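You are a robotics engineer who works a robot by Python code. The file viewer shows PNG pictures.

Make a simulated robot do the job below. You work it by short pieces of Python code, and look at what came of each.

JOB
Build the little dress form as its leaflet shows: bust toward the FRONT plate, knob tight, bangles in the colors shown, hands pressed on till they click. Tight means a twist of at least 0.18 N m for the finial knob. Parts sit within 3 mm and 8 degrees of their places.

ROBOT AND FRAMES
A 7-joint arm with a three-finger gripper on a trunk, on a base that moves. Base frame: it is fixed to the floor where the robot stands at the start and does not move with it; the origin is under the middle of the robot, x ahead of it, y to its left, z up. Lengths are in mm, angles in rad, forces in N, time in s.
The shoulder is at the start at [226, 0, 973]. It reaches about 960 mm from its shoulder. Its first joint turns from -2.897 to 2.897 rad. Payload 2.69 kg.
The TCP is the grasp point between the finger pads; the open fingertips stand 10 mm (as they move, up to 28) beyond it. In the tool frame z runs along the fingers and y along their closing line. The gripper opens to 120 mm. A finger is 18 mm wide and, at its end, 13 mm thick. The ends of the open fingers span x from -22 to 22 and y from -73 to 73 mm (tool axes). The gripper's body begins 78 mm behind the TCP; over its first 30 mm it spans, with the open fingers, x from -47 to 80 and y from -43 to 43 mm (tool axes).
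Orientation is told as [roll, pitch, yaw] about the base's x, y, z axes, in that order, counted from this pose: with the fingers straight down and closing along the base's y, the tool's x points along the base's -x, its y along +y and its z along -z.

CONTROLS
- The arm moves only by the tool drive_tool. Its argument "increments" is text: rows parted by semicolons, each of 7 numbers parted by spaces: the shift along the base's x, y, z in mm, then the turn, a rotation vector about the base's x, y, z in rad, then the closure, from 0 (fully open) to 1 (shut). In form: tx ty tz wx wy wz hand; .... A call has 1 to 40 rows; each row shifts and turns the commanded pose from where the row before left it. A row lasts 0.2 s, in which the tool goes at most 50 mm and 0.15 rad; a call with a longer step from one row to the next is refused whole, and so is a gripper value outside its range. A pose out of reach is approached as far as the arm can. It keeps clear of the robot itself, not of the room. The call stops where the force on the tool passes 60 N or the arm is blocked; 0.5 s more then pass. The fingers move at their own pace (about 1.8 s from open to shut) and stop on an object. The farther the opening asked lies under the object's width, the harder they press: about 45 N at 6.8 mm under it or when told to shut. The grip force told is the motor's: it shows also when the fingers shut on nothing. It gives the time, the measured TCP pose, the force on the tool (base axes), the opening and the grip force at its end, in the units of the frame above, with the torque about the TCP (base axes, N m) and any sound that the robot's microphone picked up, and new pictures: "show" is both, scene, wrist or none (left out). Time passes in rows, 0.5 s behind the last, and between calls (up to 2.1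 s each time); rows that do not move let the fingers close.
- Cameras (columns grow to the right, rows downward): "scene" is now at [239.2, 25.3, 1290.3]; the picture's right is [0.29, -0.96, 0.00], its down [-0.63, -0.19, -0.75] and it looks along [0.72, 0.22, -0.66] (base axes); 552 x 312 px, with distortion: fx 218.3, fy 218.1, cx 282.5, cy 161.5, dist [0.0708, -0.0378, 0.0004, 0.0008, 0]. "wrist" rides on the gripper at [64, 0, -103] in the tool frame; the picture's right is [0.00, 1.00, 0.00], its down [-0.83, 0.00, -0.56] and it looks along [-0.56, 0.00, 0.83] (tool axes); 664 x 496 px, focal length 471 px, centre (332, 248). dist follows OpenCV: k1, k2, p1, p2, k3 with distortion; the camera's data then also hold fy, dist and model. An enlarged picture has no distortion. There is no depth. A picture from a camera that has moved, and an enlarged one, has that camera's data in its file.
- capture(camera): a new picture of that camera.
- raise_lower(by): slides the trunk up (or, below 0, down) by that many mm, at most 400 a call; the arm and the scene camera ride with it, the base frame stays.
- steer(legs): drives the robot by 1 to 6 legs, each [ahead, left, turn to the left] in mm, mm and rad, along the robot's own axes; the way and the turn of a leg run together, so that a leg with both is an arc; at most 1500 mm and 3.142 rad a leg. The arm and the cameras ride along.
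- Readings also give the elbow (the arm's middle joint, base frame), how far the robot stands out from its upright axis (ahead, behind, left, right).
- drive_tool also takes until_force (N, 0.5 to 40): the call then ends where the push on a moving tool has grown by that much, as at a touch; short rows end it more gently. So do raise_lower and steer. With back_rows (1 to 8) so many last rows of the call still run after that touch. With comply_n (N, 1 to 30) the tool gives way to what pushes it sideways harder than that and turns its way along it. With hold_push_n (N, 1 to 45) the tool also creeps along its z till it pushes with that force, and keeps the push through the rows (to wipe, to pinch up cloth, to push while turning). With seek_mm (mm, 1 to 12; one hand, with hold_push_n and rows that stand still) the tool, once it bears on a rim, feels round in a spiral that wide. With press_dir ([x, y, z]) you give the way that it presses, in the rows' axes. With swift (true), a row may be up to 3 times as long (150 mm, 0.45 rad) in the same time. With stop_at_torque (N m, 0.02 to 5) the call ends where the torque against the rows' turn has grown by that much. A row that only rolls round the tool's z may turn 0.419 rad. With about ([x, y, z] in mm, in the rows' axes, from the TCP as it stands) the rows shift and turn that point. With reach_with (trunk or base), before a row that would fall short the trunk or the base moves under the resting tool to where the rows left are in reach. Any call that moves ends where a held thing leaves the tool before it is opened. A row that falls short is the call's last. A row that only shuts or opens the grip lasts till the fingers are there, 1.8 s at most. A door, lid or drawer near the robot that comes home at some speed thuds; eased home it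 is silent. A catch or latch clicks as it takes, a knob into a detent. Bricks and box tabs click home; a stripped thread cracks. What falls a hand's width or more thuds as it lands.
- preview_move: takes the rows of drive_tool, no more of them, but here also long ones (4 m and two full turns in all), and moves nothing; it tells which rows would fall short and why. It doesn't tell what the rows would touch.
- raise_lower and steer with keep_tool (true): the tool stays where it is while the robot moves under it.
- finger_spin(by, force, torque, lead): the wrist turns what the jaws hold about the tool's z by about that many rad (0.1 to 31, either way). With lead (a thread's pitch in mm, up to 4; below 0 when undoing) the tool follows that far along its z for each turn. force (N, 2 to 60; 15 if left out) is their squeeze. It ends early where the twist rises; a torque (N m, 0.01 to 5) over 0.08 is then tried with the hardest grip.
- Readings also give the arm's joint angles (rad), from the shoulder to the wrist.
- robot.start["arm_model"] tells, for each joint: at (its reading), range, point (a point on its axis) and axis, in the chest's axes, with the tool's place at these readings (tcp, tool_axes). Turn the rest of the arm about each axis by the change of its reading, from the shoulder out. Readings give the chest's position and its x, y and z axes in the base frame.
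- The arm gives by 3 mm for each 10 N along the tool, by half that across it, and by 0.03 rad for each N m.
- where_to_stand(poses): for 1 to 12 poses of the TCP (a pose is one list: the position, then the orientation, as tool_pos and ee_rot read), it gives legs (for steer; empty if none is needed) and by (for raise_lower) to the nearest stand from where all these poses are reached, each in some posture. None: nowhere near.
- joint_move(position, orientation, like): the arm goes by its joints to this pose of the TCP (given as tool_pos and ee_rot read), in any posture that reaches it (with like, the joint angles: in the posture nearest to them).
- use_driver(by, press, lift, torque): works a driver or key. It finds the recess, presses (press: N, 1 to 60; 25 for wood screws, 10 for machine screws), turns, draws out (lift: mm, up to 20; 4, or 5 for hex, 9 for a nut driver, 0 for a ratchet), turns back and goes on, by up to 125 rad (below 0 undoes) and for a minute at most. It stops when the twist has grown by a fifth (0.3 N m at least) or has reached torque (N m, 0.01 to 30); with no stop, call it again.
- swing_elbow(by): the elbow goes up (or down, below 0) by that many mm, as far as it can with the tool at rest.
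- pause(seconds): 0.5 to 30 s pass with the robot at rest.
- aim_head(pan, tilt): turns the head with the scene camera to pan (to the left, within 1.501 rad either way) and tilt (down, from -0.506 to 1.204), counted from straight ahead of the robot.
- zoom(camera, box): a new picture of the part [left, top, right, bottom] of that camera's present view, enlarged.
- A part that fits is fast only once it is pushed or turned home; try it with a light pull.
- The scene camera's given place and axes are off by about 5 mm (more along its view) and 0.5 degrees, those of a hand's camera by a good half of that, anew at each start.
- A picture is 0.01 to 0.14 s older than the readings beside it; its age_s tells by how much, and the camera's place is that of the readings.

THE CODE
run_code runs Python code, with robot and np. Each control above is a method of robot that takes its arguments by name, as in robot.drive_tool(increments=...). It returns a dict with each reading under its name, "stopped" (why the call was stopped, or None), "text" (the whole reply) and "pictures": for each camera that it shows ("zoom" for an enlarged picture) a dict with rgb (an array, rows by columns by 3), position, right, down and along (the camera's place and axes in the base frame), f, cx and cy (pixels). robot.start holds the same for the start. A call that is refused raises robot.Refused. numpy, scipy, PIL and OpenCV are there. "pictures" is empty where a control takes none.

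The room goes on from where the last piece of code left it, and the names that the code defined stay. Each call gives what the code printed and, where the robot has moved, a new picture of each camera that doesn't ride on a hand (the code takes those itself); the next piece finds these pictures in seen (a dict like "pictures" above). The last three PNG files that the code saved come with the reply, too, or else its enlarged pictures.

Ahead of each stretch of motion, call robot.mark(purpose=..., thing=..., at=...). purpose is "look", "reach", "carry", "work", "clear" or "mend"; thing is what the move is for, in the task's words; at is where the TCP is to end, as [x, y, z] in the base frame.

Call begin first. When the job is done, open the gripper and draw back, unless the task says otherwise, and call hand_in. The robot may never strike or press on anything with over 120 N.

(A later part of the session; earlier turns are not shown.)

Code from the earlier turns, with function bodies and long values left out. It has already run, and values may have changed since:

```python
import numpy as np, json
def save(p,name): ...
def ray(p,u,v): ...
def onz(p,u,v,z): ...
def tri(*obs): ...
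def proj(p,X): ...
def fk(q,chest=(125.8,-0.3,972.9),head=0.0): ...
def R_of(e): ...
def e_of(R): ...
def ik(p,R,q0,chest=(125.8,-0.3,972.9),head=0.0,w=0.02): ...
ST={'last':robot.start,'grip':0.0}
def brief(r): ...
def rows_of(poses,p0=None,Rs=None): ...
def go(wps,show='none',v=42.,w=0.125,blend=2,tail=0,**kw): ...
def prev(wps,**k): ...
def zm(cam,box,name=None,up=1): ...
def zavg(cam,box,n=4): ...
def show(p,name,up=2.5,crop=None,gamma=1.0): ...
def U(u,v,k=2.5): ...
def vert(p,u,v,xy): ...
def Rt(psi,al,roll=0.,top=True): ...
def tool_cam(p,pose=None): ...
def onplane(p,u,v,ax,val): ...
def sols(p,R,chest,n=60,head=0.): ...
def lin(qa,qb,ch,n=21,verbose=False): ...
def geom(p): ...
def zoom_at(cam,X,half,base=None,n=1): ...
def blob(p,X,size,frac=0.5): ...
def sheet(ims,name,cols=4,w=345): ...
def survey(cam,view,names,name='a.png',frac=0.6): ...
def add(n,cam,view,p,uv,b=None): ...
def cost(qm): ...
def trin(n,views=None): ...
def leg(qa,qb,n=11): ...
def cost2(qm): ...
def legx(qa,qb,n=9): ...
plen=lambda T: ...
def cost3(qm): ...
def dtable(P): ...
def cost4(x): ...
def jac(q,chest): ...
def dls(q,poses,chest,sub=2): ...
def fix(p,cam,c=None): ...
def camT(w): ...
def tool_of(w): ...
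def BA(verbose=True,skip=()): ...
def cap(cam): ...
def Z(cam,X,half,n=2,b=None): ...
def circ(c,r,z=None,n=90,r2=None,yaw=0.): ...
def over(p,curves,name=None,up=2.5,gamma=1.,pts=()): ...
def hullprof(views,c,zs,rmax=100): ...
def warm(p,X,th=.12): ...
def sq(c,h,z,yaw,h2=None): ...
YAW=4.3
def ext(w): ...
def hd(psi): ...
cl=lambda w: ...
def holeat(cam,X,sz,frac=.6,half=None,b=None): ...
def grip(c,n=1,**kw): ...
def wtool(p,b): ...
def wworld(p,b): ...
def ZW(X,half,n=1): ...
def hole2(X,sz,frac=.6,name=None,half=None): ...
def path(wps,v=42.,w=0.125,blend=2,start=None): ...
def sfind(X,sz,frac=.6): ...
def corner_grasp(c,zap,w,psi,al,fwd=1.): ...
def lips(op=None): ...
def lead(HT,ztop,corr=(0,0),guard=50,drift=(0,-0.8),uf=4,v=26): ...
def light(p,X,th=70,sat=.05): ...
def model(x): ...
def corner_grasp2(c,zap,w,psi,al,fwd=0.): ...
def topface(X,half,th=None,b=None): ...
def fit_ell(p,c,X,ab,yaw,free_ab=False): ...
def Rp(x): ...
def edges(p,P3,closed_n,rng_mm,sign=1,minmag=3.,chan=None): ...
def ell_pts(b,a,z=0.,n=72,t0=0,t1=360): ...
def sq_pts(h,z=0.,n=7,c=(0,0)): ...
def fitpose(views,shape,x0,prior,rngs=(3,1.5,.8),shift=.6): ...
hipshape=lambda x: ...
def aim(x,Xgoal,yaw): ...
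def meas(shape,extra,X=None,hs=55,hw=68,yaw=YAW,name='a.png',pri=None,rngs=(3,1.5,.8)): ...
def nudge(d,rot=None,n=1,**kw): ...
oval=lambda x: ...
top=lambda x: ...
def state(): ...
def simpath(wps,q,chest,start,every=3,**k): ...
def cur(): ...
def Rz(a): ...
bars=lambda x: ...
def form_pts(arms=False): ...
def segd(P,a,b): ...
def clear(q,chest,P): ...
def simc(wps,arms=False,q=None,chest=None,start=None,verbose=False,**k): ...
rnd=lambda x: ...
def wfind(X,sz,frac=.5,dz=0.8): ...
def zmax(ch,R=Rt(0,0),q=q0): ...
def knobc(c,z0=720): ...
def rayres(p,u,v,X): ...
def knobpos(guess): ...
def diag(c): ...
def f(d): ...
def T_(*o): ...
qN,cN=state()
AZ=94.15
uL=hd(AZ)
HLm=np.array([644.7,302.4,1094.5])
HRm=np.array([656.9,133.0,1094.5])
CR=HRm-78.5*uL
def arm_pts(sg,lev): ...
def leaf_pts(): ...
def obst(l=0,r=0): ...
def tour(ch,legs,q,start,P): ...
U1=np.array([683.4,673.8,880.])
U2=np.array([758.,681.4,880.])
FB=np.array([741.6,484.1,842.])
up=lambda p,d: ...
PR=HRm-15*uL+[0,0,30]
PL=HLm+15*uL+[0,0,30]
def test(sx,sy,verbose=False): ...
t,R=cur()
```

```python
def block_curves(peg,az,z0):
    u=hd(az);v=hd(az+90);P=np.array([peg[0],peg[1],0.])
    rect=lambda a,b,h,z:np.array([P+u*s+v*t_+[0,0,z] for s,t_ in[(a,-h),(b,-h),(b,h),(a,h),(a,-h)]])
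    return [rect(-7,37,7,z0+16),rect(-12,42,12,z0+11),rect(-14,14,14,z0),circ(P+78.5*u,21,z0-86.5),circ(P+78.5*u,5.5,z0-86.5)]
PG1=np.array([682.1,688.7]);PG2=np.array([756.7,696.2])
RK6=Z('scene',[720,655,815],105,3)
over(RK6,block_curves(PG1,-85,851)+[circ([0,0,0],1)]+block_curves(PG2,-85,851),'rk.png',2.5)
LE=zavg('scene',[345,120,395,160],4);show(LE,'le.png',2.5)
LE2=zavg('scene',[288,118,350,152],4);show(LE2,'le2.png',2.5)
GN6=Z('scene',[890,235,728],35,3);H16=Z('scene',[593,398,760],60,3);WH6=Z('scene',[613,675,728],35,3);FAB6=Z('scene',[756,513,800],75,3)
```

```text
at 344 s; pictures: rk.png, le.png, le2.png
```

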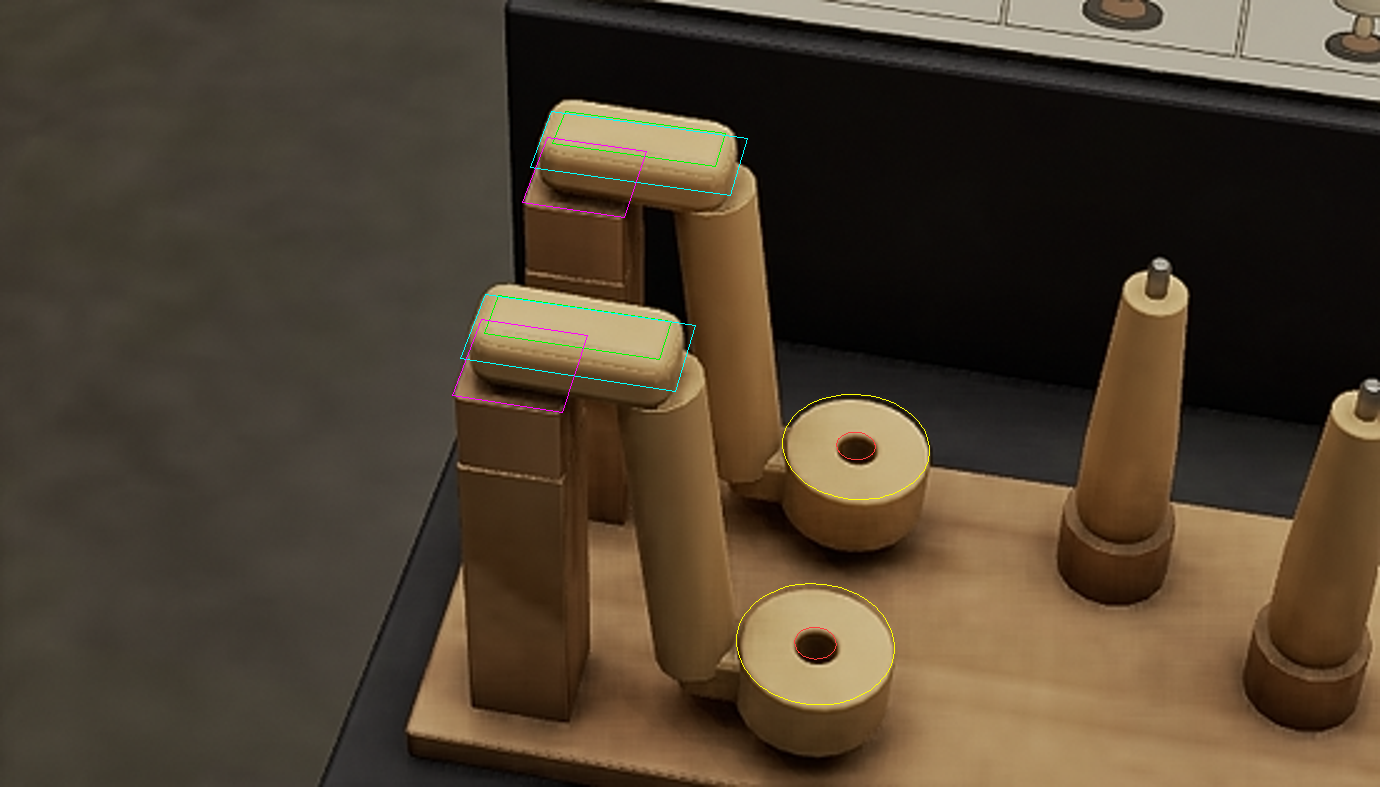

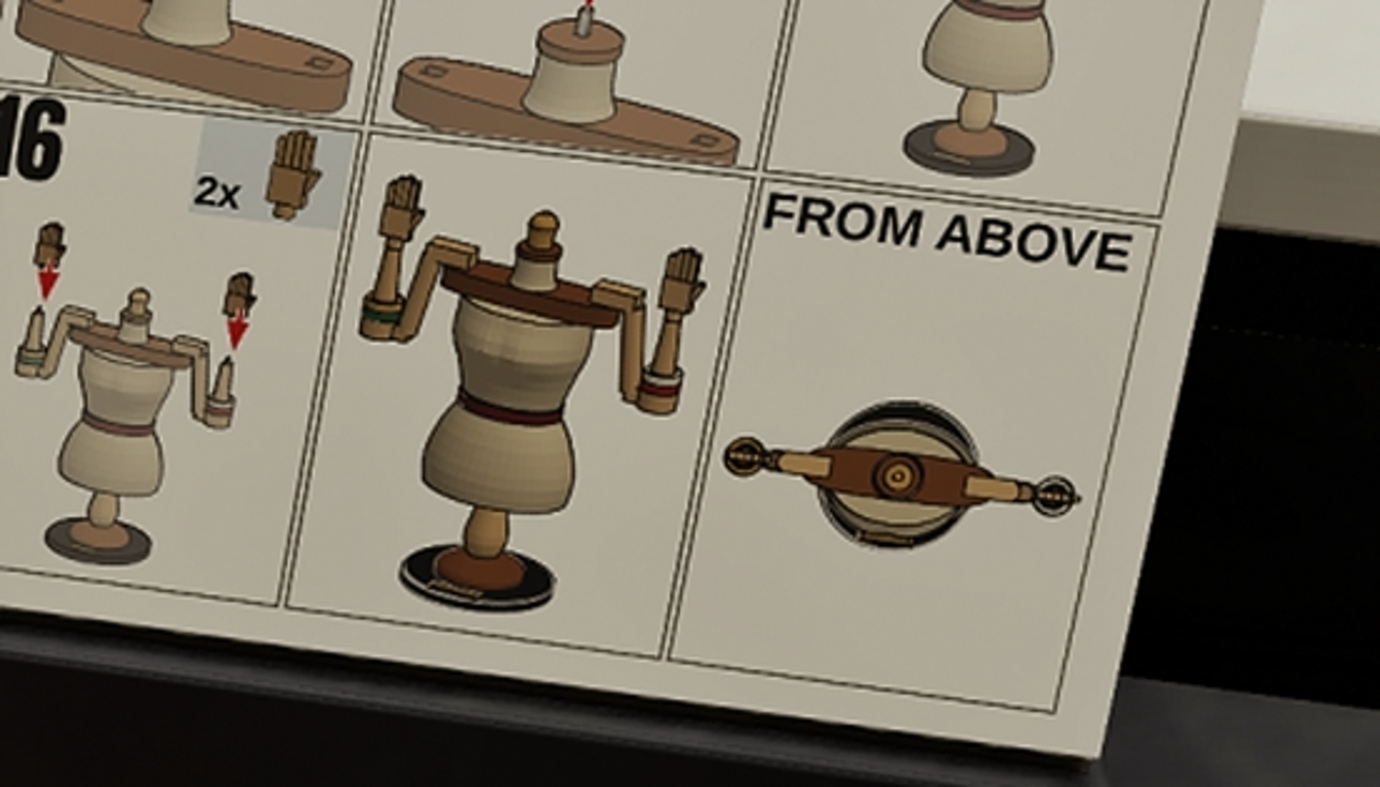

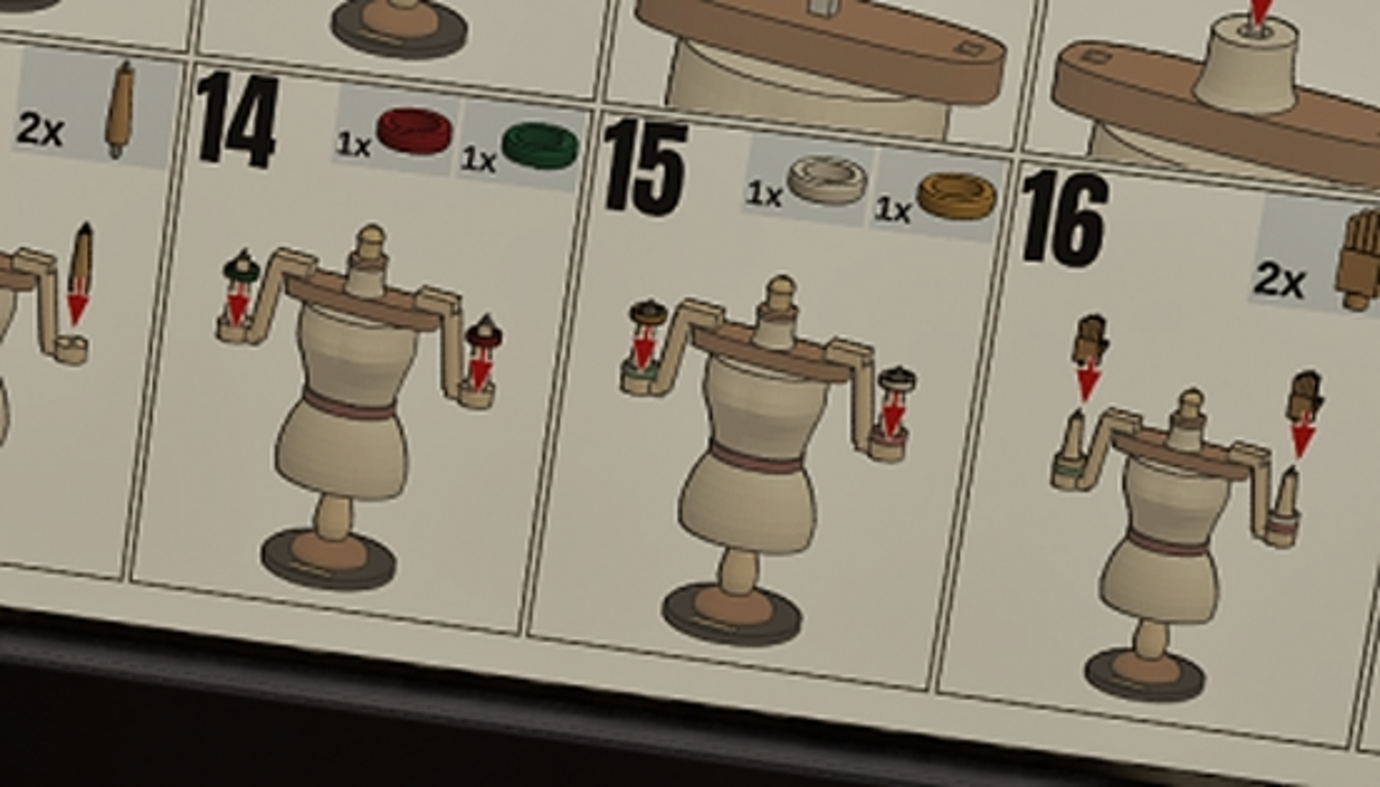

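```python
wps=[(up(U1,110),Rt(95,0),cl(50)),(up(U1,42),None,None,30)]
simc(wps);go(wps,tail=1)
UW=ZW([684,668,850],55,2)
over(UW,block_curves(PG1,-85,851),'uw.png',2)
US=Z('scene',[684,668,875],55,3);t,R=cur()
over(US,block_curves(PG1,-85,851),'us.png',2.4,pts=[t+R@[x_,y_,28] for x_,y_ in[(9,-25.7),(-9,-25.7),(22,24.3),(-22,24.3)]])
```

```text
rows 12 min clearance {'upper': 51, 'fore': 58, 'wrist': 291, 'cam': 384} max ik err 0.2 end q [ 0.44  1.66 -1.35  1.62 -1.47  1.78 -0.45] elbow [ 525.  358. 1077.]
t 347.5 pos [680.8, 672.5, 920.6] rot [-0.001, 0.0, -1.489] F [-0.3, -0.3, 0.0] T [0.0, -0.01, 0.0] open 50.4 gf 0.0 
 q [0.469, 1.754, -1.443, 1.632, -1.381, 1.688, -0.459] elbow [518.5, 354.5, 1108.5] chest [87.8, 479.5, 1037.7] stopped None
  >> joints allow a turn about the tool's z of: [3.491, -2.443]
at 348 s; pictures: scene, uw.png, us.png
```

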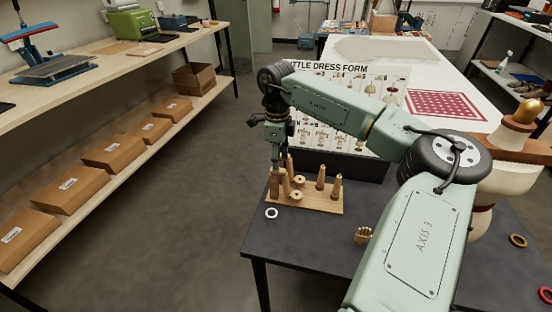

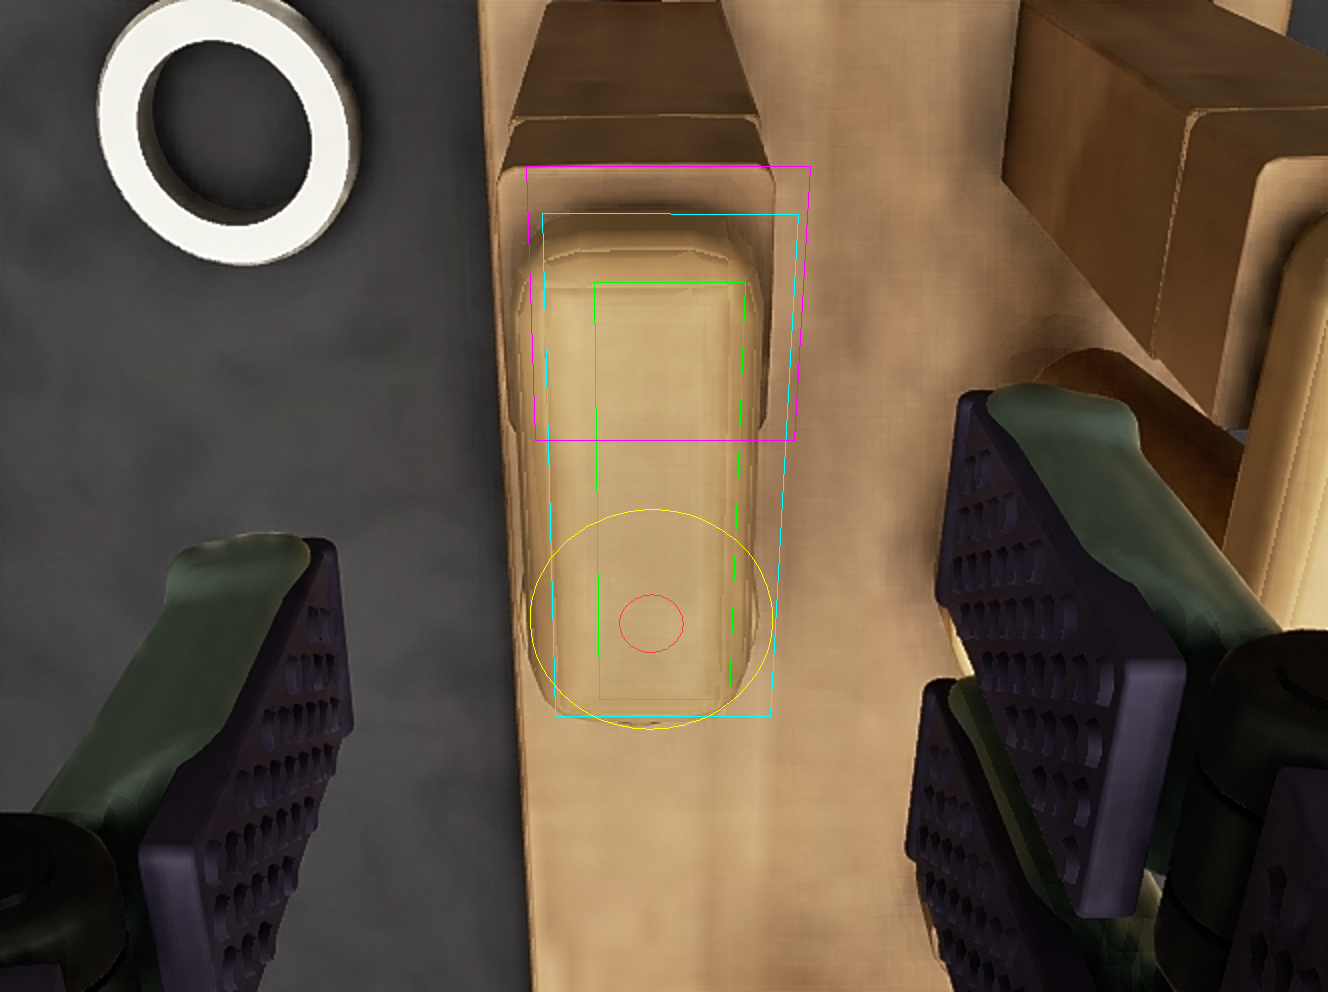

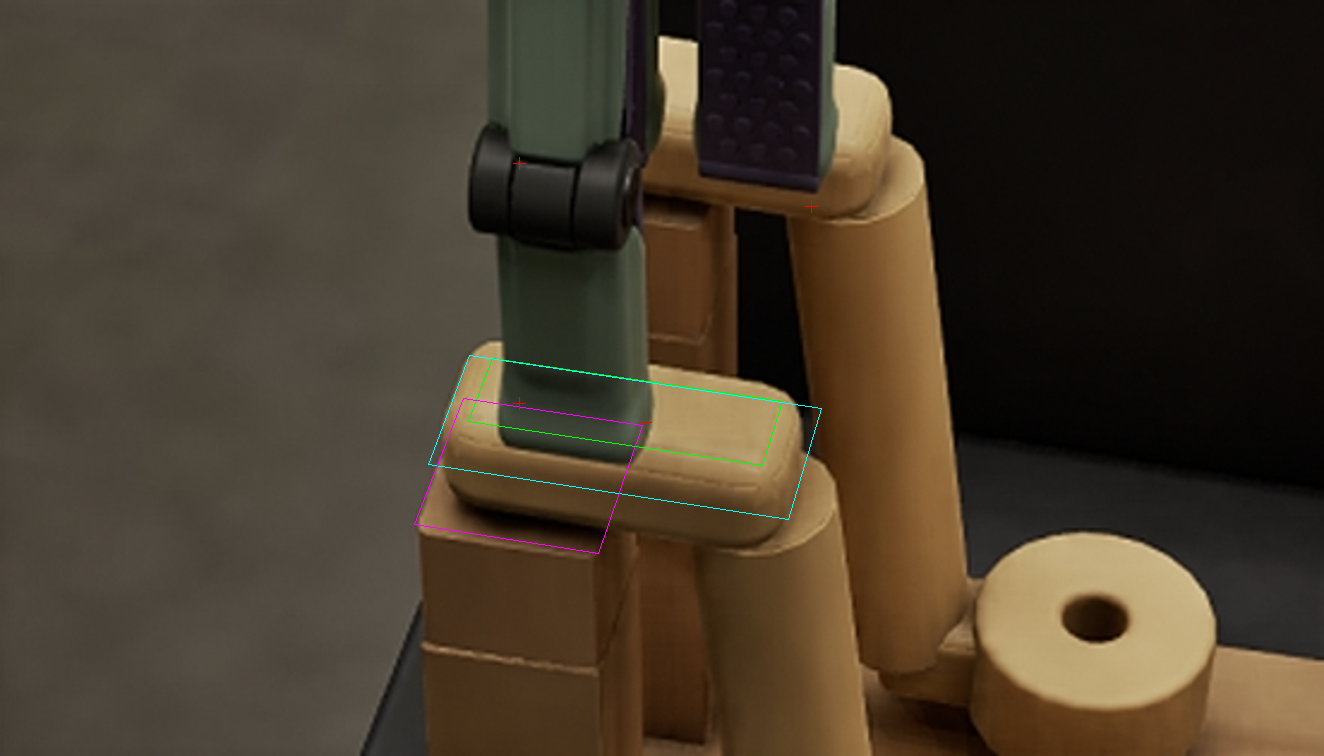

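```python
WHW6=ZW([613,675,728],32,2)
t,R=cur()
go([([t[0]+0.2,t[1]+0.8,882.5],Rt(95,0),cl(40))],v=20,tail=1)
r=grip(cl(15))
UW=ZW([682,672,858],45,2);show(UW,'uw.png',2);TG1=cur()
US=Z('scene',[684,668,865],45,3);show(US,'us.png',2.4)
```

```text
t 348.7 pos [683.5, 672.8, 883.3] rot [-0.002, -0.004, -1.479] F [0.5, -0.1, 0.3] T [0.01, -0.01, 0.0] open 40.2 gf 0.1 
 q [0.473, 1.707, -1.494, 1.658, -1.428, 1.639, -0.459] elbow [521.7, 351.5, 1091.7] chest [87.8, 479.5, 1037.7] stopped None
  >> joints allow a turn about the tool's z of: [3.491, -2.443]
t 350.1 pos [683.5, 672.7, 883.1] rot [-0.002, -0.004, -1.479] F [0.2, 0.1, -0.3] T [0.0, 0.01, 0.0] open 24.2 gf 43.2 
 q [0.473, 1.707, -1.494, 1.658, -1.429, 1.639, -0.461] elbow [521.7, 351.5, 1091.7] chest [87.8, 479.5, 1037.7] stopped None
  >> mean force: [-0.05, -0.01, -0.04]
  >> joints allow a turn about the tool's z of: [3.491, -2.443]
at 350 s; pictures: scene, uw.png, us.png
```

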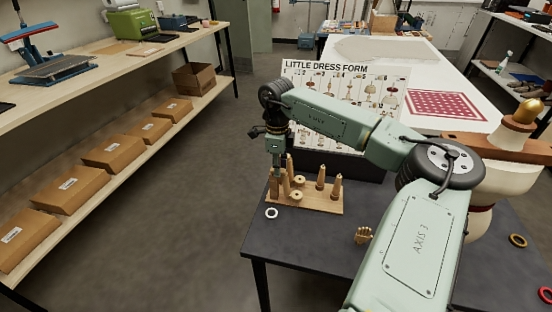

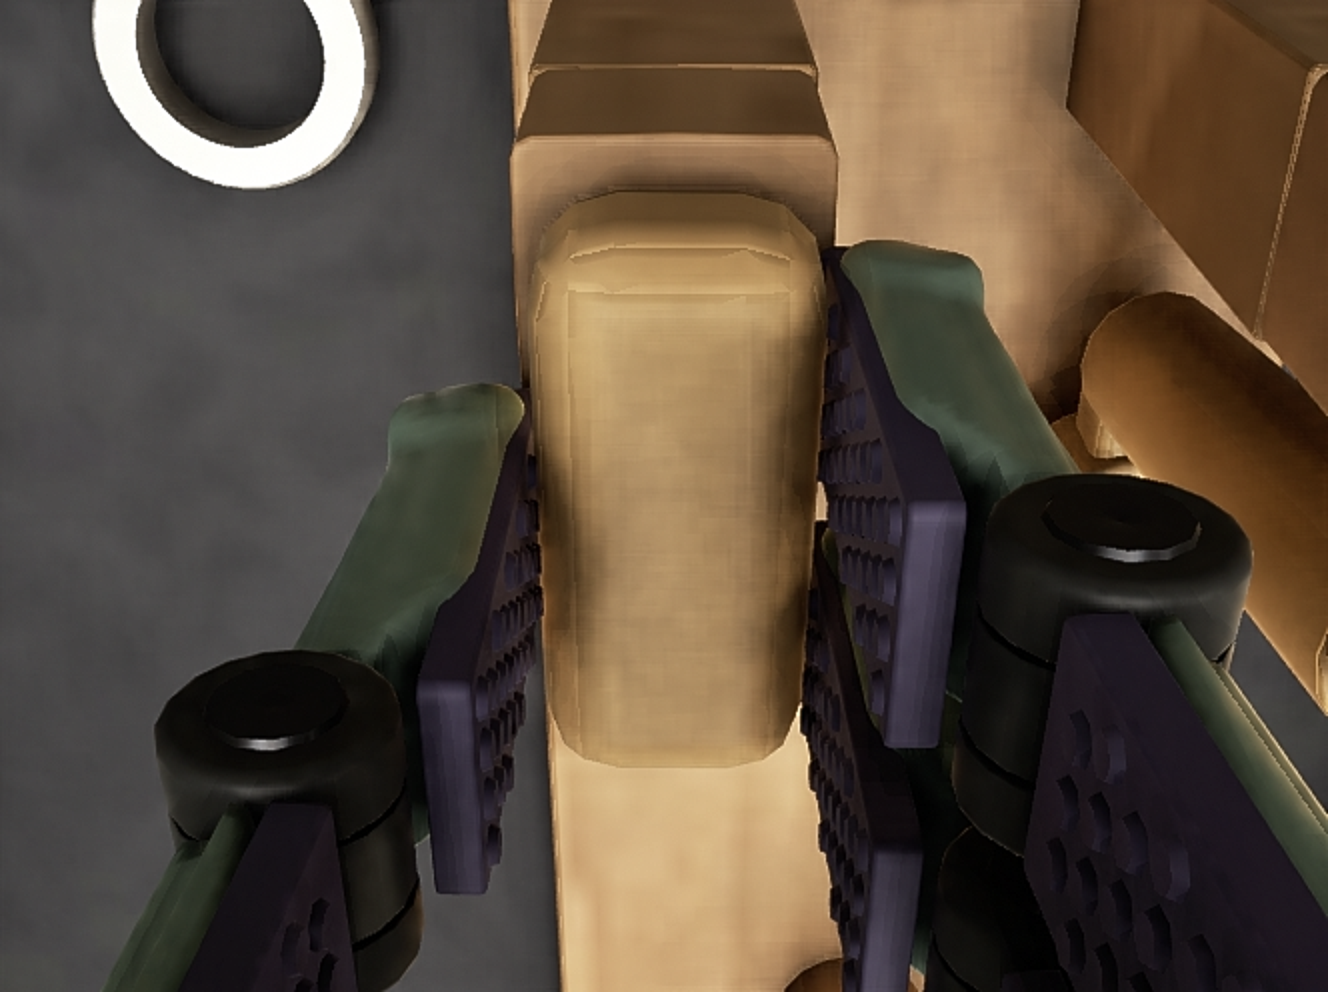

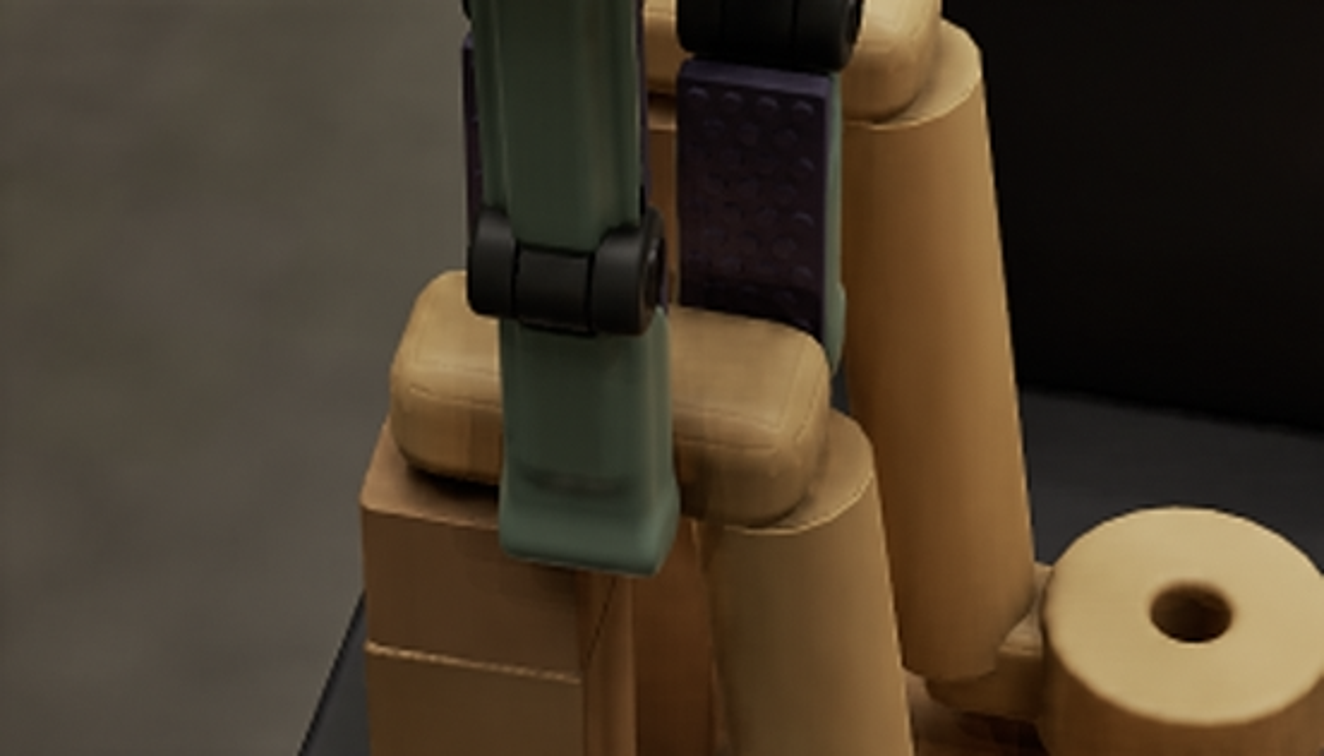

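```python
robot.mark(purpose='carry',thing='upper arm',at=[658,118,1126])
UG1=UW
t,R=cur()
go([(t+[0,0,34],None,None,14)],blend=1)
UW=ZW([682,688,855],30,2);show(UW,'uw.png',2);TL1=cur();UL1=UW
US=Z('scene',[682,680,872],40,3);show(US,'us.png',2.4);USL1=US
```

```text
t 351.3 pos [683.8, 673.5, 918.1] rot [-0.001, -0.004, -1.479] F [0.2, 1.8, 0.2] T [-0.01, -0.03, -0.02] open 24.2 gf 43.3 
 q [0.464, 1.752, -1.45, 1.628, -1.382, 1.682, -0.469] elbow [520.1, 357.0, 1110.2] chest [87.9, 479.5, 1037.7] stopped None
  >> joints allow a turn about the tool's z of: [3.491, -2.443]
at 351 s; pictures: scene, uw.png, us.png
```

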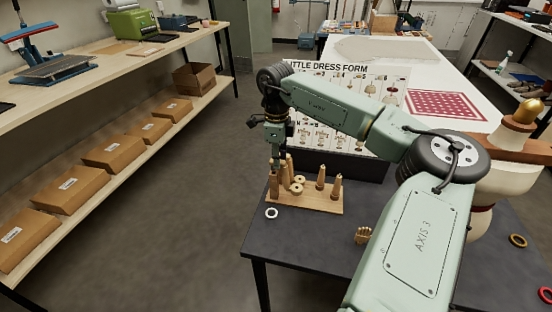

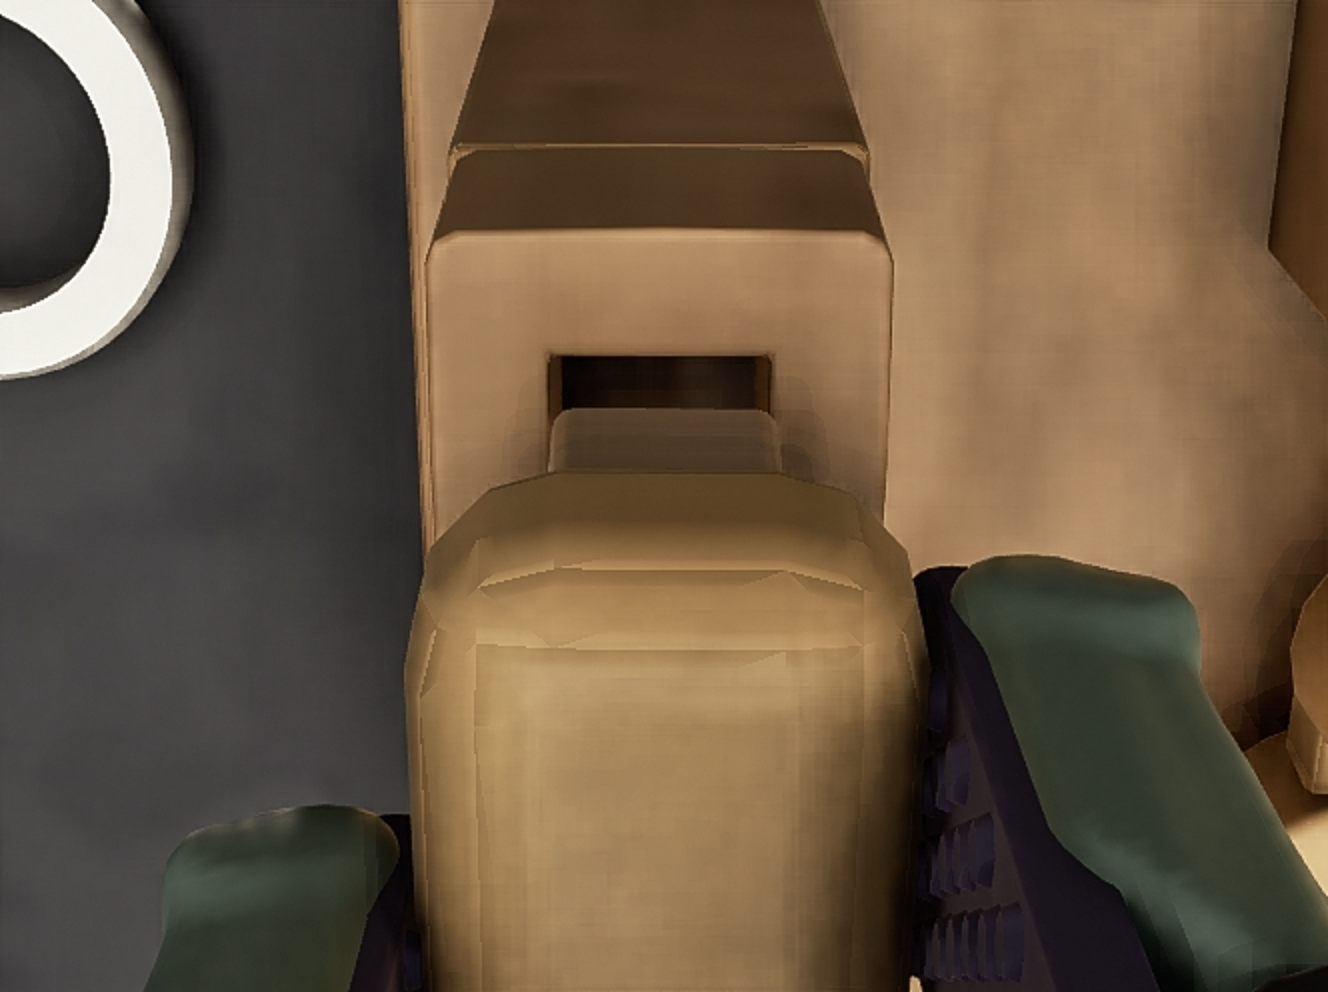

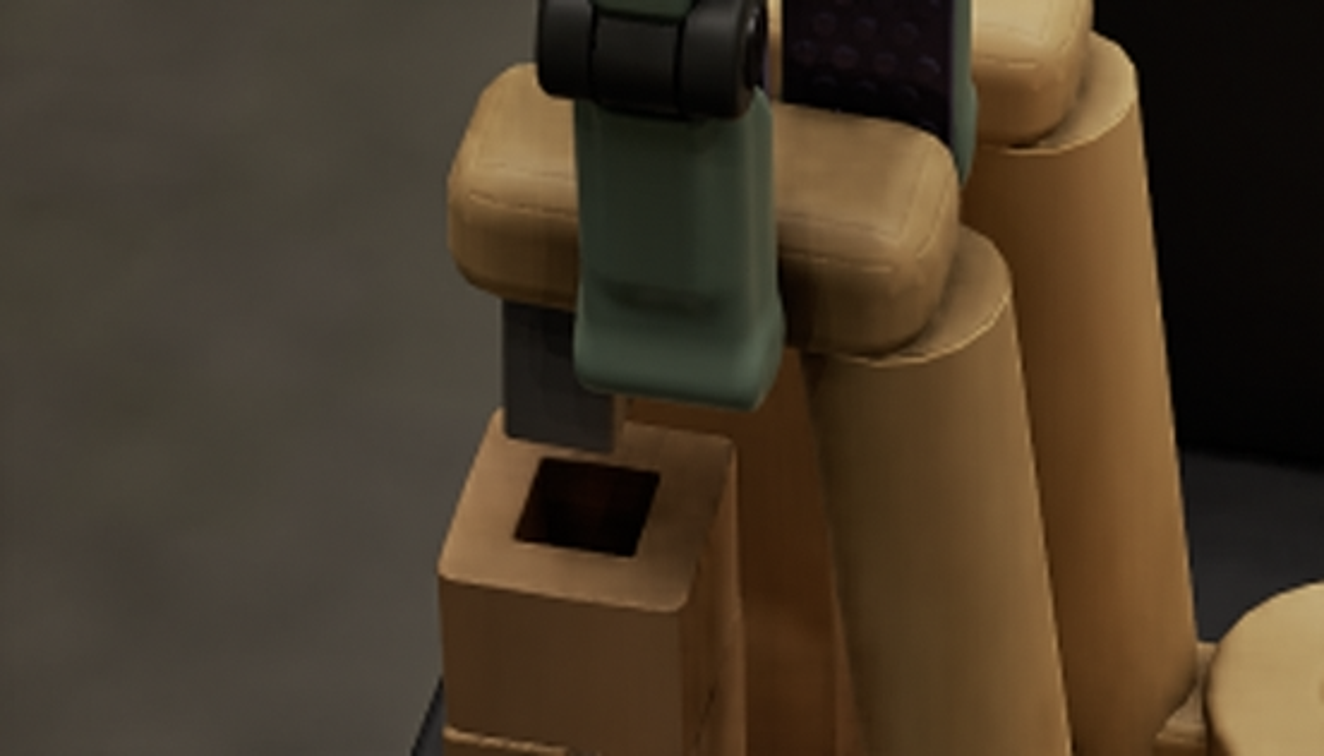

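```python
def intool(p,u,v,zt,pose):
    t,R=pose;o,d=ray(p,u,v);o=R.T@(o-t);d=R.T@d;return o+d*(zt-o[2])/d[2]
for nm,(u0,u1,v_),zt in[('peg',(553,779,408),51),('hole',(548,771,353),65.5),('post',(428,892,231),65.5)]:
    a,b_=intool(UL1,u0/2,v_/2,zt,TL1),intool(UL1,u1/2,v_/2,zt,TL1);print(nm,(a+b_)/2,np.linalg.norm(a-b_))
Rr=Rt(AZ,0)
wps=[([672,655,990],None,None),([545,480,1115],Rr,None),([520,250,1153],None,None),([555,102,1156],None,None),([640,98,1156],None,None,30),(HRm-15*uL+[0,0,61],None,None,15)]
simc(wps,verbose=True);prev(wps)
```

```text
peg [22.85 -0.74 51.  ] 12.475744948393887
hole [22.14 -1.07 65.5 ] 13.32608098301766
post [29.07 -1.1  65.5 ] 27.078446230162864
rows 24 min clearance {'upper': 57, 'fore': 63, 'wrist': 77, 'cam': 73} max ik err 0.2 end q [ 1.13  2.12 -1.47  0.8  -1.22  2.01 -1.86] elbow [ 351.  219. 1228.]
[682. 671. 929.] [ 0.46  1.77 -1.43  1.63 -1.37  1.7  -0.47] [ 518.  353. 1113.] {'upper': 57, 'fore': 63, 'wrist': 293, 'cam': 395}
[ 648.  622. 1014.] [ 0.61  1.87 -1.27  1.71 -1.23  1.81 -0.47] [ 488.  313. 1153.] {'upper': 86, 'fore': 90, 'wrist': 244, 'cam': 345}
[ 585.  535. 1076.] [ 0.88  1.9  -1.06  1.87 -1.08  1.92 -0.48] [ 426.  242. 1171.] {'upper': 132, 'fore': 137, 'wrist': 185, 'cam': 279}
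[ 540.  436. 1122.] [ 1.18  1.94 -0.92  1.89 -0.96  2.   -0.66] [ 339.  187. 1188.] {'upper': 218, 'fore': 181, 'wrist': 154, 'cam': 229}
[ 527.  314. 1142.] [ 1.48  2.01 -0.96  1.78 -0.96  2.   -1.07] [ 244.  166. 1208.] {'upper': 311, 'fore': 189, 'wrist': 112, 'cam': 183}
[ 533.  193. 1154.] [ 1.59  2.06 -1.1   1.52 -1.05  2.   -1.47] [ 214.  170. 1222.] {'upper': 335, 'fore': 185, 'wrist': 90, 'cam': 125}
[ 577.  102. 1156.] [ 1.43  2.1  -1.31  1.12 -1.17  2.01 -1.79] [ 265.  181. 1227.] {'upper': 299, 'fore': 185, 'wrist': 103, 'cam': 97}
[ 648.  107. 1156.] [ 1.16  2.12 -1.47  0.81 -1.21  2.01 -1.88] [ 343.  214. 1228.] {'upper': 231, 'fore': 143, 'wrist': 84, 'cam': 75}
24 would fall short: row 13, 14, 15, 16, 17, 18 (row 13: the arm would meet the robot's body; short by 28.0 mm and 0.0 rad; another posture of the arm reaches the last pose; with reach_with the robot looks for a place from which the rows are in reach)
at 351 s; pictures: scene
```

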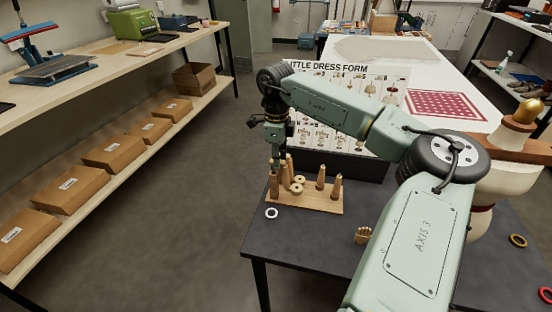

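```python
PEGT=np.array([16.7,-0.85,51.])
goal=HRm-Rr@np.r_[PEGT[:2],0]+[0,0,61];print(goal)
wps=[([684,660,1030],None,None),([765,440,1120],Rr,None),([768,220,1142],None,None),([745,100,1148],None,None),([680,98,1155],None,None,30),(goal,None,None,15)]
simc(wps,verbose=True);prev(wps)
```

```text
[ 658.96  116.41 1155.5 ]
rows 23 min clearance {'upper': 57, 'fore': 63, 'wrist': 75, 'cam': 73} max ik err 17.0 end q [ 1.12  2.15 -1.56  0.79 -1.14  1.98 -1.88] elbow [ 351.  224. 1235.]
[684. 672. 929.] [ 0.46  1.77 -1.43  1.62 -1.37  1.7  -0.47] [ 519.  355. 1113.] {'upper': 57, 'fore': 63, 'wrist': 295, 'cam': 397}
[ 690.  644. 1030.] [ 0.48  1.89 -1.31  1.5  -1.26  1.84 -0.56] [ 504.  353. 1160.] {'upper': 84, 'fore': 91, 'wrist': 273, 'cam': 372}
[ 728.  539. 1079.] [ 0.61  1.93 -1.26  1.33 -1.27  1.94 -0.82] [ 480.  317. 1175.] {'upper': 103, 'fore': 100, 'wrist': 198, 'cam': 288}
[ 763.  427. 1119.] [ 0.67  2.   -1.3   1.05 -1.3   2.   -1.15] [ 462.  305. 1196.] {'upper': 128, 'fore': 104, 'wrist': 156, 'cam': 225}
[ 767.  303. 1134.] [ 0.75  2.05 -1.41  0.81 -1.31  2.01 -1.49] [ 443.  288. 1209.] {'upper': 143, 'fore': 81, 'wrist': 97, 'cam': 167}
[ 760.  179. 1144.] [ 0.64  2.08 -1.69  0.28 -1.31  2.01 -1.97] [ 462.  318. 1210.] {'upper': 138, 'fore': 70, 'wrist': 75, 'cam': 98}
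[ 713.   99. 1151.] [ 0.79  2.09 -1.66  0.28 -1.34  2.01 -2.12] [ 435.  281. 1213.] {'upper': 150, 'fore': 87, 'wrist': 90, 'cam': 76}
[ 662.  114. 1155.] [ 1.1   2.15 -1.57  0.75 -1.15  1.98 -1.9 ] [ 356.  227. 1234.] {'upper': 222, 'fore': 135, 'wrist': 80, 'cam': 74}
23 would fall short: row 16, 17 (row 16: joint 6 at its end (1 is at the shoulder); short by 31.0 mm and 0.0 rad; another posture of the arm reaches the last pose; with reach_with the robot looks for a place from which the rows are in reach)
at 351 s; pictures: scene
```

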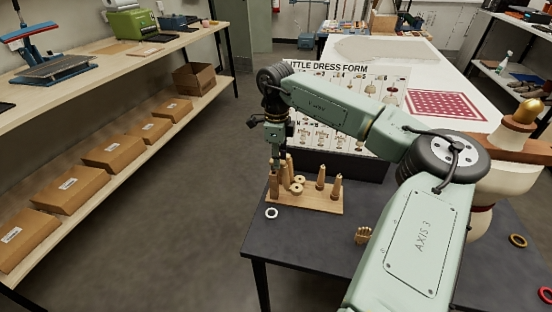

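```python
if 'fk3' not in globals(): fk3=fk
def fk(q,chest=(125.8,-0.3,972.9),head=0.0):
    return fk3(q,chest[:3],chest[3] if len(chest)>3 else head)
def state():
    l=ST['last'];return np.array(l['joint angles']),np.r_[l['chest position'],l['robot x, y, heading'][2]]
def after(leg,p,R,base=None):
    """pose of the riding tool, chest and base after a steer leg"""
    bx,by,h=ST['last']['robot x, y, heading'] if base is None else base
    a,l,tn=leg;n=40;x_,y_,hh=bx,by,h
    for i in range(n):
        hm=hh+tn/n/2;x_+=(a*np.cos(hm)-l*np.sin(hm))/n;y_+=(a*np.sin(hm)+l*np.cos(hm))/n;hh+=tn/n
    M=Rz(np.degrees(tn));pp=np.array([x_,y_,0])+M@(np.array(p,float)-[bx,by,0])
    return pp,M@R,np.array([x_+126*np.cos(hh),y_+126*np.sin(hh),1037.5,hh]),(x_,y_,hh)
print(state(),ST['last']['robot x, y, heading'])
wA=[([665,665,985],None,None),([540,640,1120],Rt(AZ+28.6,0),None)]
qa,ea=simc(wA);prev(wA)
pp,RR_,ch,bs=after([0,0,-0.5],ea[0],ea[1]);print(pp,ch)
wB=[([535,230,1150],Rr,None),([555,102,1156],None,None),([640,98,1156],None,None,30),(goal,None,None,15)]
simc(wB,q=qa,chest=ch,start=(pp,RR_,0),verbose=True)
```

```text
(array([ 0.46,  1.75, -1.45,  1.63, -1.38,  1.68, -0.47]), array([  87.9 ,  479.5 , 1037.7 ,    0.01])) [-39.1, 479.0, 0.012]
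rows 9 min clearance {'upper': 57, 'fore': 63, 'wrist': 282, 'cam': 381} max ik err 0.1 end q [ 0.61  1.97 -0.99  1.81 -1.    1.98 -0.69] elbow [ 474.  323. 1194.]
9 every row is in reach
[ 546.3   342.66 1120.  ] [  72.19  419.92 1037.5    -0.49]
rows 13 min clearance {'upper': 246, 'fore': 150, 'wrist': 78, 'cam': 73} max ik err 0.2 end q [ 0.59  2.1  -1.36  1.02 -1.19  2.01 -1.55] elbow [ 337.  120. 1227.]
[ 545.  332. 1123.] [ 0.63  1.96 -0.98  1.8  -1.01  2.   -0.71] [ 330.   93. 1192.] {'upper': 246, 'fore': 154, 'wrist': 101, 'cam': 165}
[ 538.  228. 1148.] [ 0.87  2.03 -1.02  1.68 -0.99  2.   -1.05] [ 257.   73. 1215.] {'upper': 314, 'fore': 175, 'wrist': 81, 'cam': 131}
[ 559.  117. 1155.] [ 0.93  2.08 -1.16  1.43 -1.08  2.   -1.41] [ 240.   74. 1225.] {'upper': 326, 'fore': 193, 'wrist': 103, 'cam': 104}
[ 632.  101. 1156.] [ 0.69  2.1  -1.31  1.11 -1.17  2.01 -1.55] [ 310.  104. 1227.] {'upper': 274, 'fore': 169, 'wrist': 90, 'cam': 79}
[ 659.  116. 1156.] [ 0.59  2.1  -1.36  1.02 -1.19  2.01 -1.55] [ 337.  120. 1227.] {'upper': 248, 'fore': 150, 'wrist': 78, 'cam': 73}
at 351 s; pictures: scene
```

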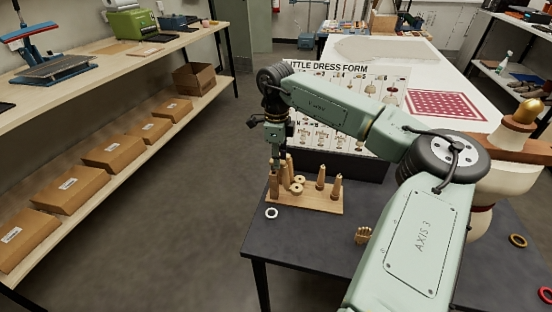

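```python
go(wA)
r=brief(robot.steer(legs=[[0,0,-0.5]]))
simc(wB);prev(wB)
```

```text
t 353.5 pos [538.5, 640.2, 1119.2] rot [-0.006, 0.006, -1.002] F [-0.1, 0.3, -0.2] T [0.03, 0.0, 0.01] open 24.2 gf 43.5 
 q [0.602, 1.965, -0.998, 1.808, -0.998, 1.979, -0.688] elbow [469.7, 324.3, 1194.4] chest [87.8, 479.5, 1037.7] stopped None
  >> joints allow a turn about the tool's z of: [3.84, -2.269]
t 355.4 pos [547.9, 347.2, 1118.7] rot [-0.007, 0.005, -1.491] F [-0.4, -0.1, -0.6] T [0.0, -0.01, -0.01] open 24.2 gf 43.5 
 q [0.602, 1.965, -1.0, 1.806, -1.0, 1.977, -0.688] elbow [339.5, 98.4, 1193.4] chest [72.9, 418.6, 1038.1] stopped None
rows 13 min clearance {'upper': 242, 'fore': 151, 'wrist': 78, 'cam': 73} max ik err 0.2 end q [ 0.6   2.1  -1.35  1.03 -1.19  2.01 -1.55] elbow [ 336.  118. 1227.]
13 every row is in reach
at 355 s; pictures: scene
```

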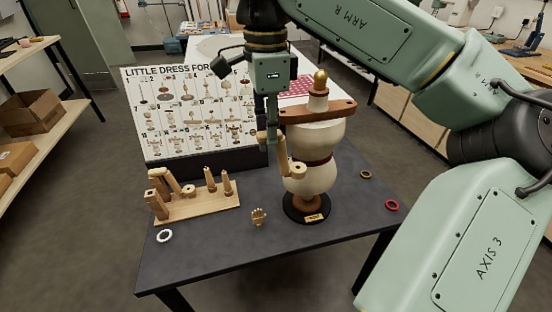

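```python
RD7=Z('scene',[589,-70,728],35,3);GD7=Z('scene',[746,-52,728],35,3);H17=Z('scene',[593,398,760],60,3)
go(wB,tail=1)
UW=ZW(HRm+[0,0,4],30,2);TP=cur();over(UW,[sq(HRm,6.5,HRm[2],YAW)],'uw.png',2)
US=Z('scene',HRm+[0,0,15],40,3);over(US,[sq(HRm,6.5,HRm[2],YAW),sq(TP[0]+TP[1]@PEGT,6,(TP[0]+TP[1]@PEGT)[2],YAW)],'us.png',2.4)
```

```text
t 359.1 pos [658.8, 115.5, 1156.5] rot [0.001, -0.004, -1.499] F [-0.4, 0.4, -1.1] T [0.05, 0.0, 0.01] open 24.2 gf 43.4 
 q [0.595, 2.1, -1.346, 1.03, -1.197, 2.009, -1.546] elbow [335.5, 116.0, 1230.7] chest [72.9, 418.4, 1037.9] stopped None
  >> joints allow a turn about the tool's z of: [4.538, -1.396]
at 359 s; pictures: scene, uw.png, us.png
```

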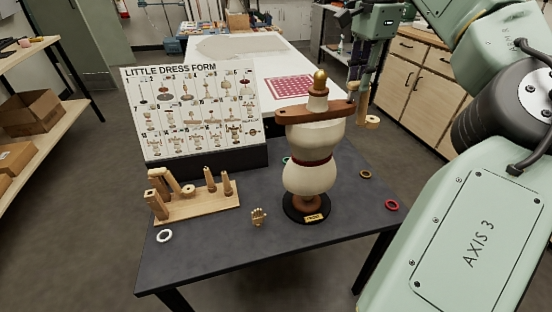

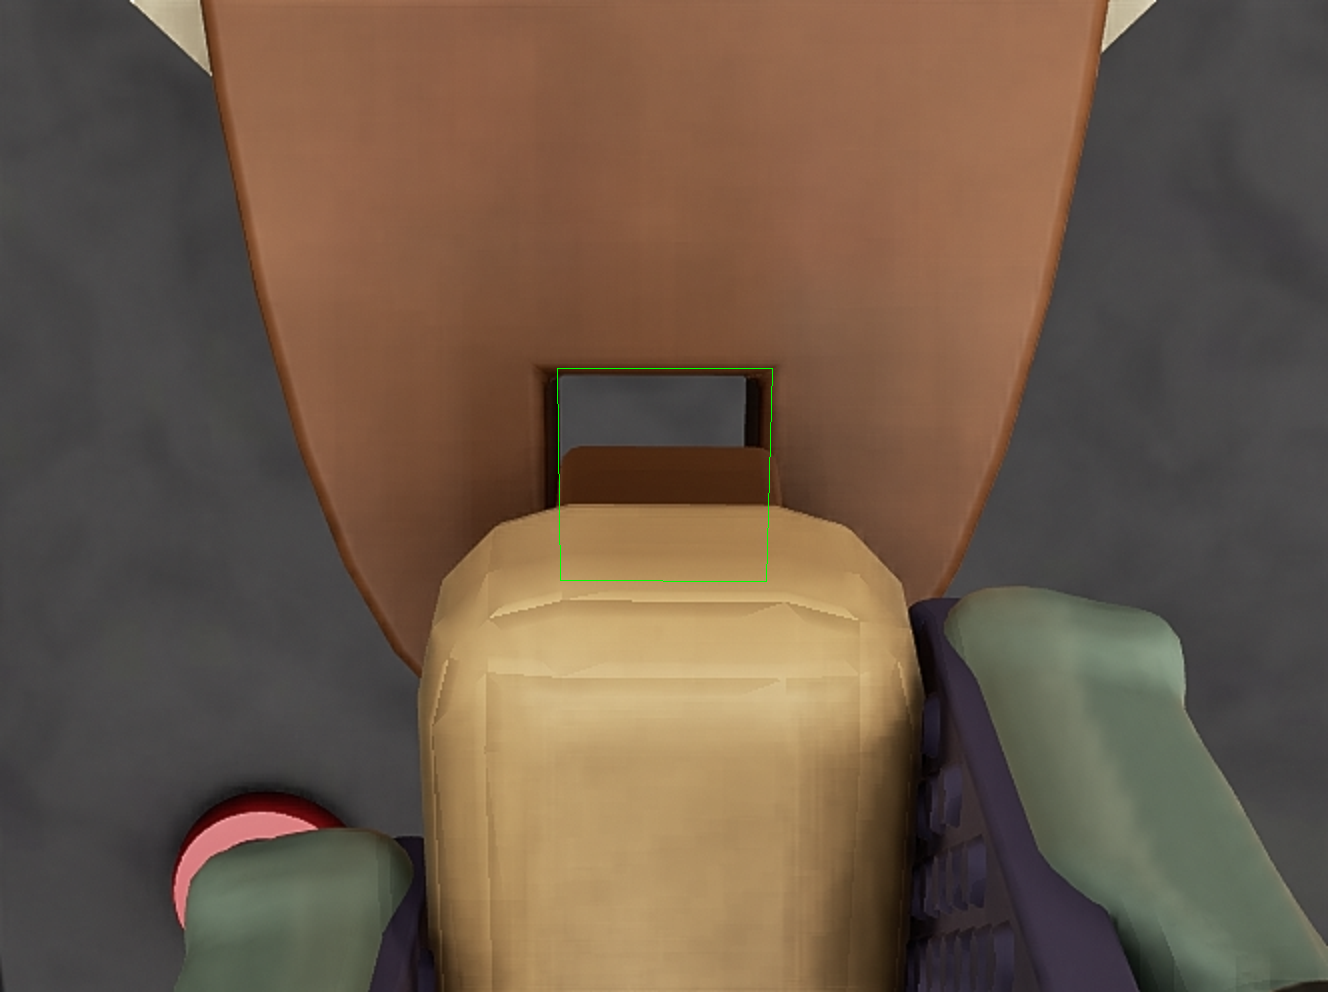

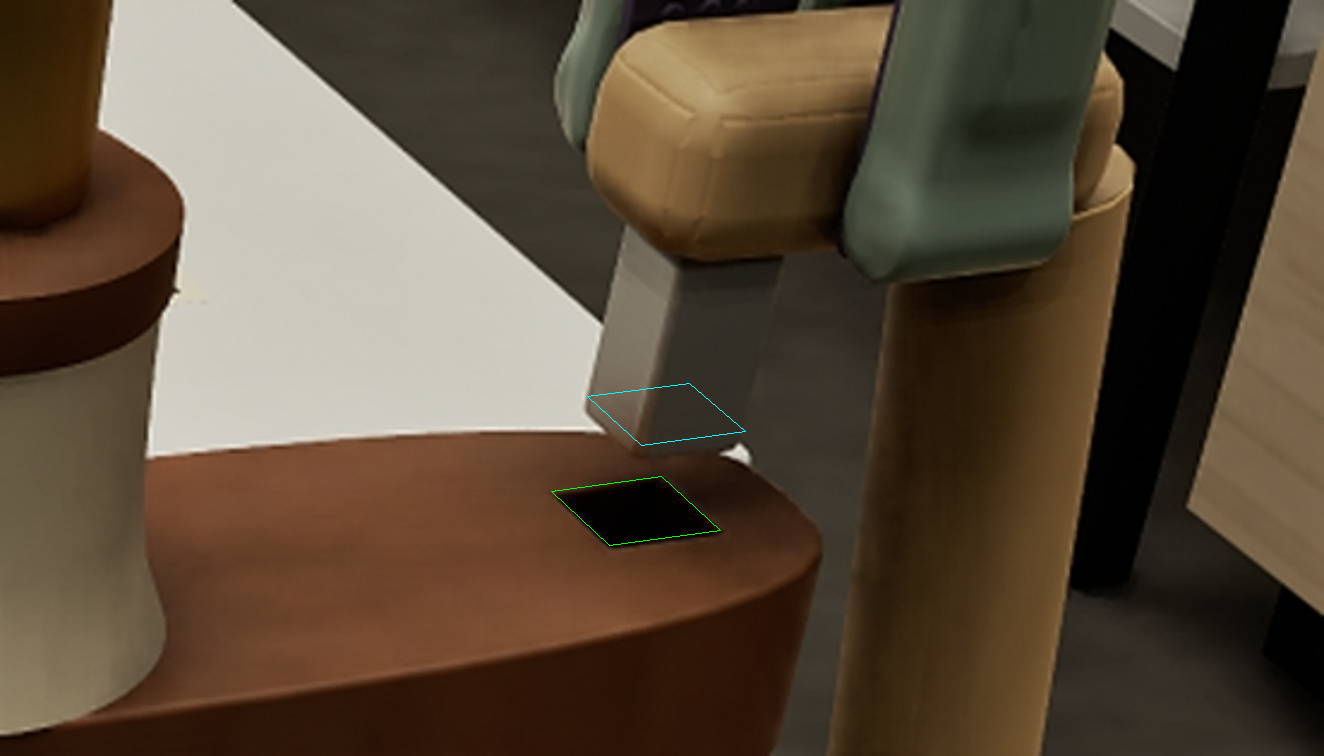

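```python
def edge(p,u0,u1,v_,zt,pose):
    a,b_=intool(p,u0/2,v_/2,zt,pose),intool(p,u1/2,v_/2,zt,pose);return (a+b_)/2,np.linalg.norm(a-b_)
pe,pw=edge(UW,559,773,447,51.5,TP);he,hw=edge(UW,544,766,372,60.5,TP);print(pe,pw,he,hw)
d_=(he-[hw/2,0,0])-(pe-[pw/2,0,0]);print(d_,TP[1]@d_)
```

```text
[22.64 -0.96 51.5 ] 12.32017310290775 [24.62 -1.61 60.5 ] 13.320677136828808
[ 1.47 -0.66  9.  ] [-0.75  1.39 -9.01]
at 359 s; pictures: none, as the robot has not moved
```

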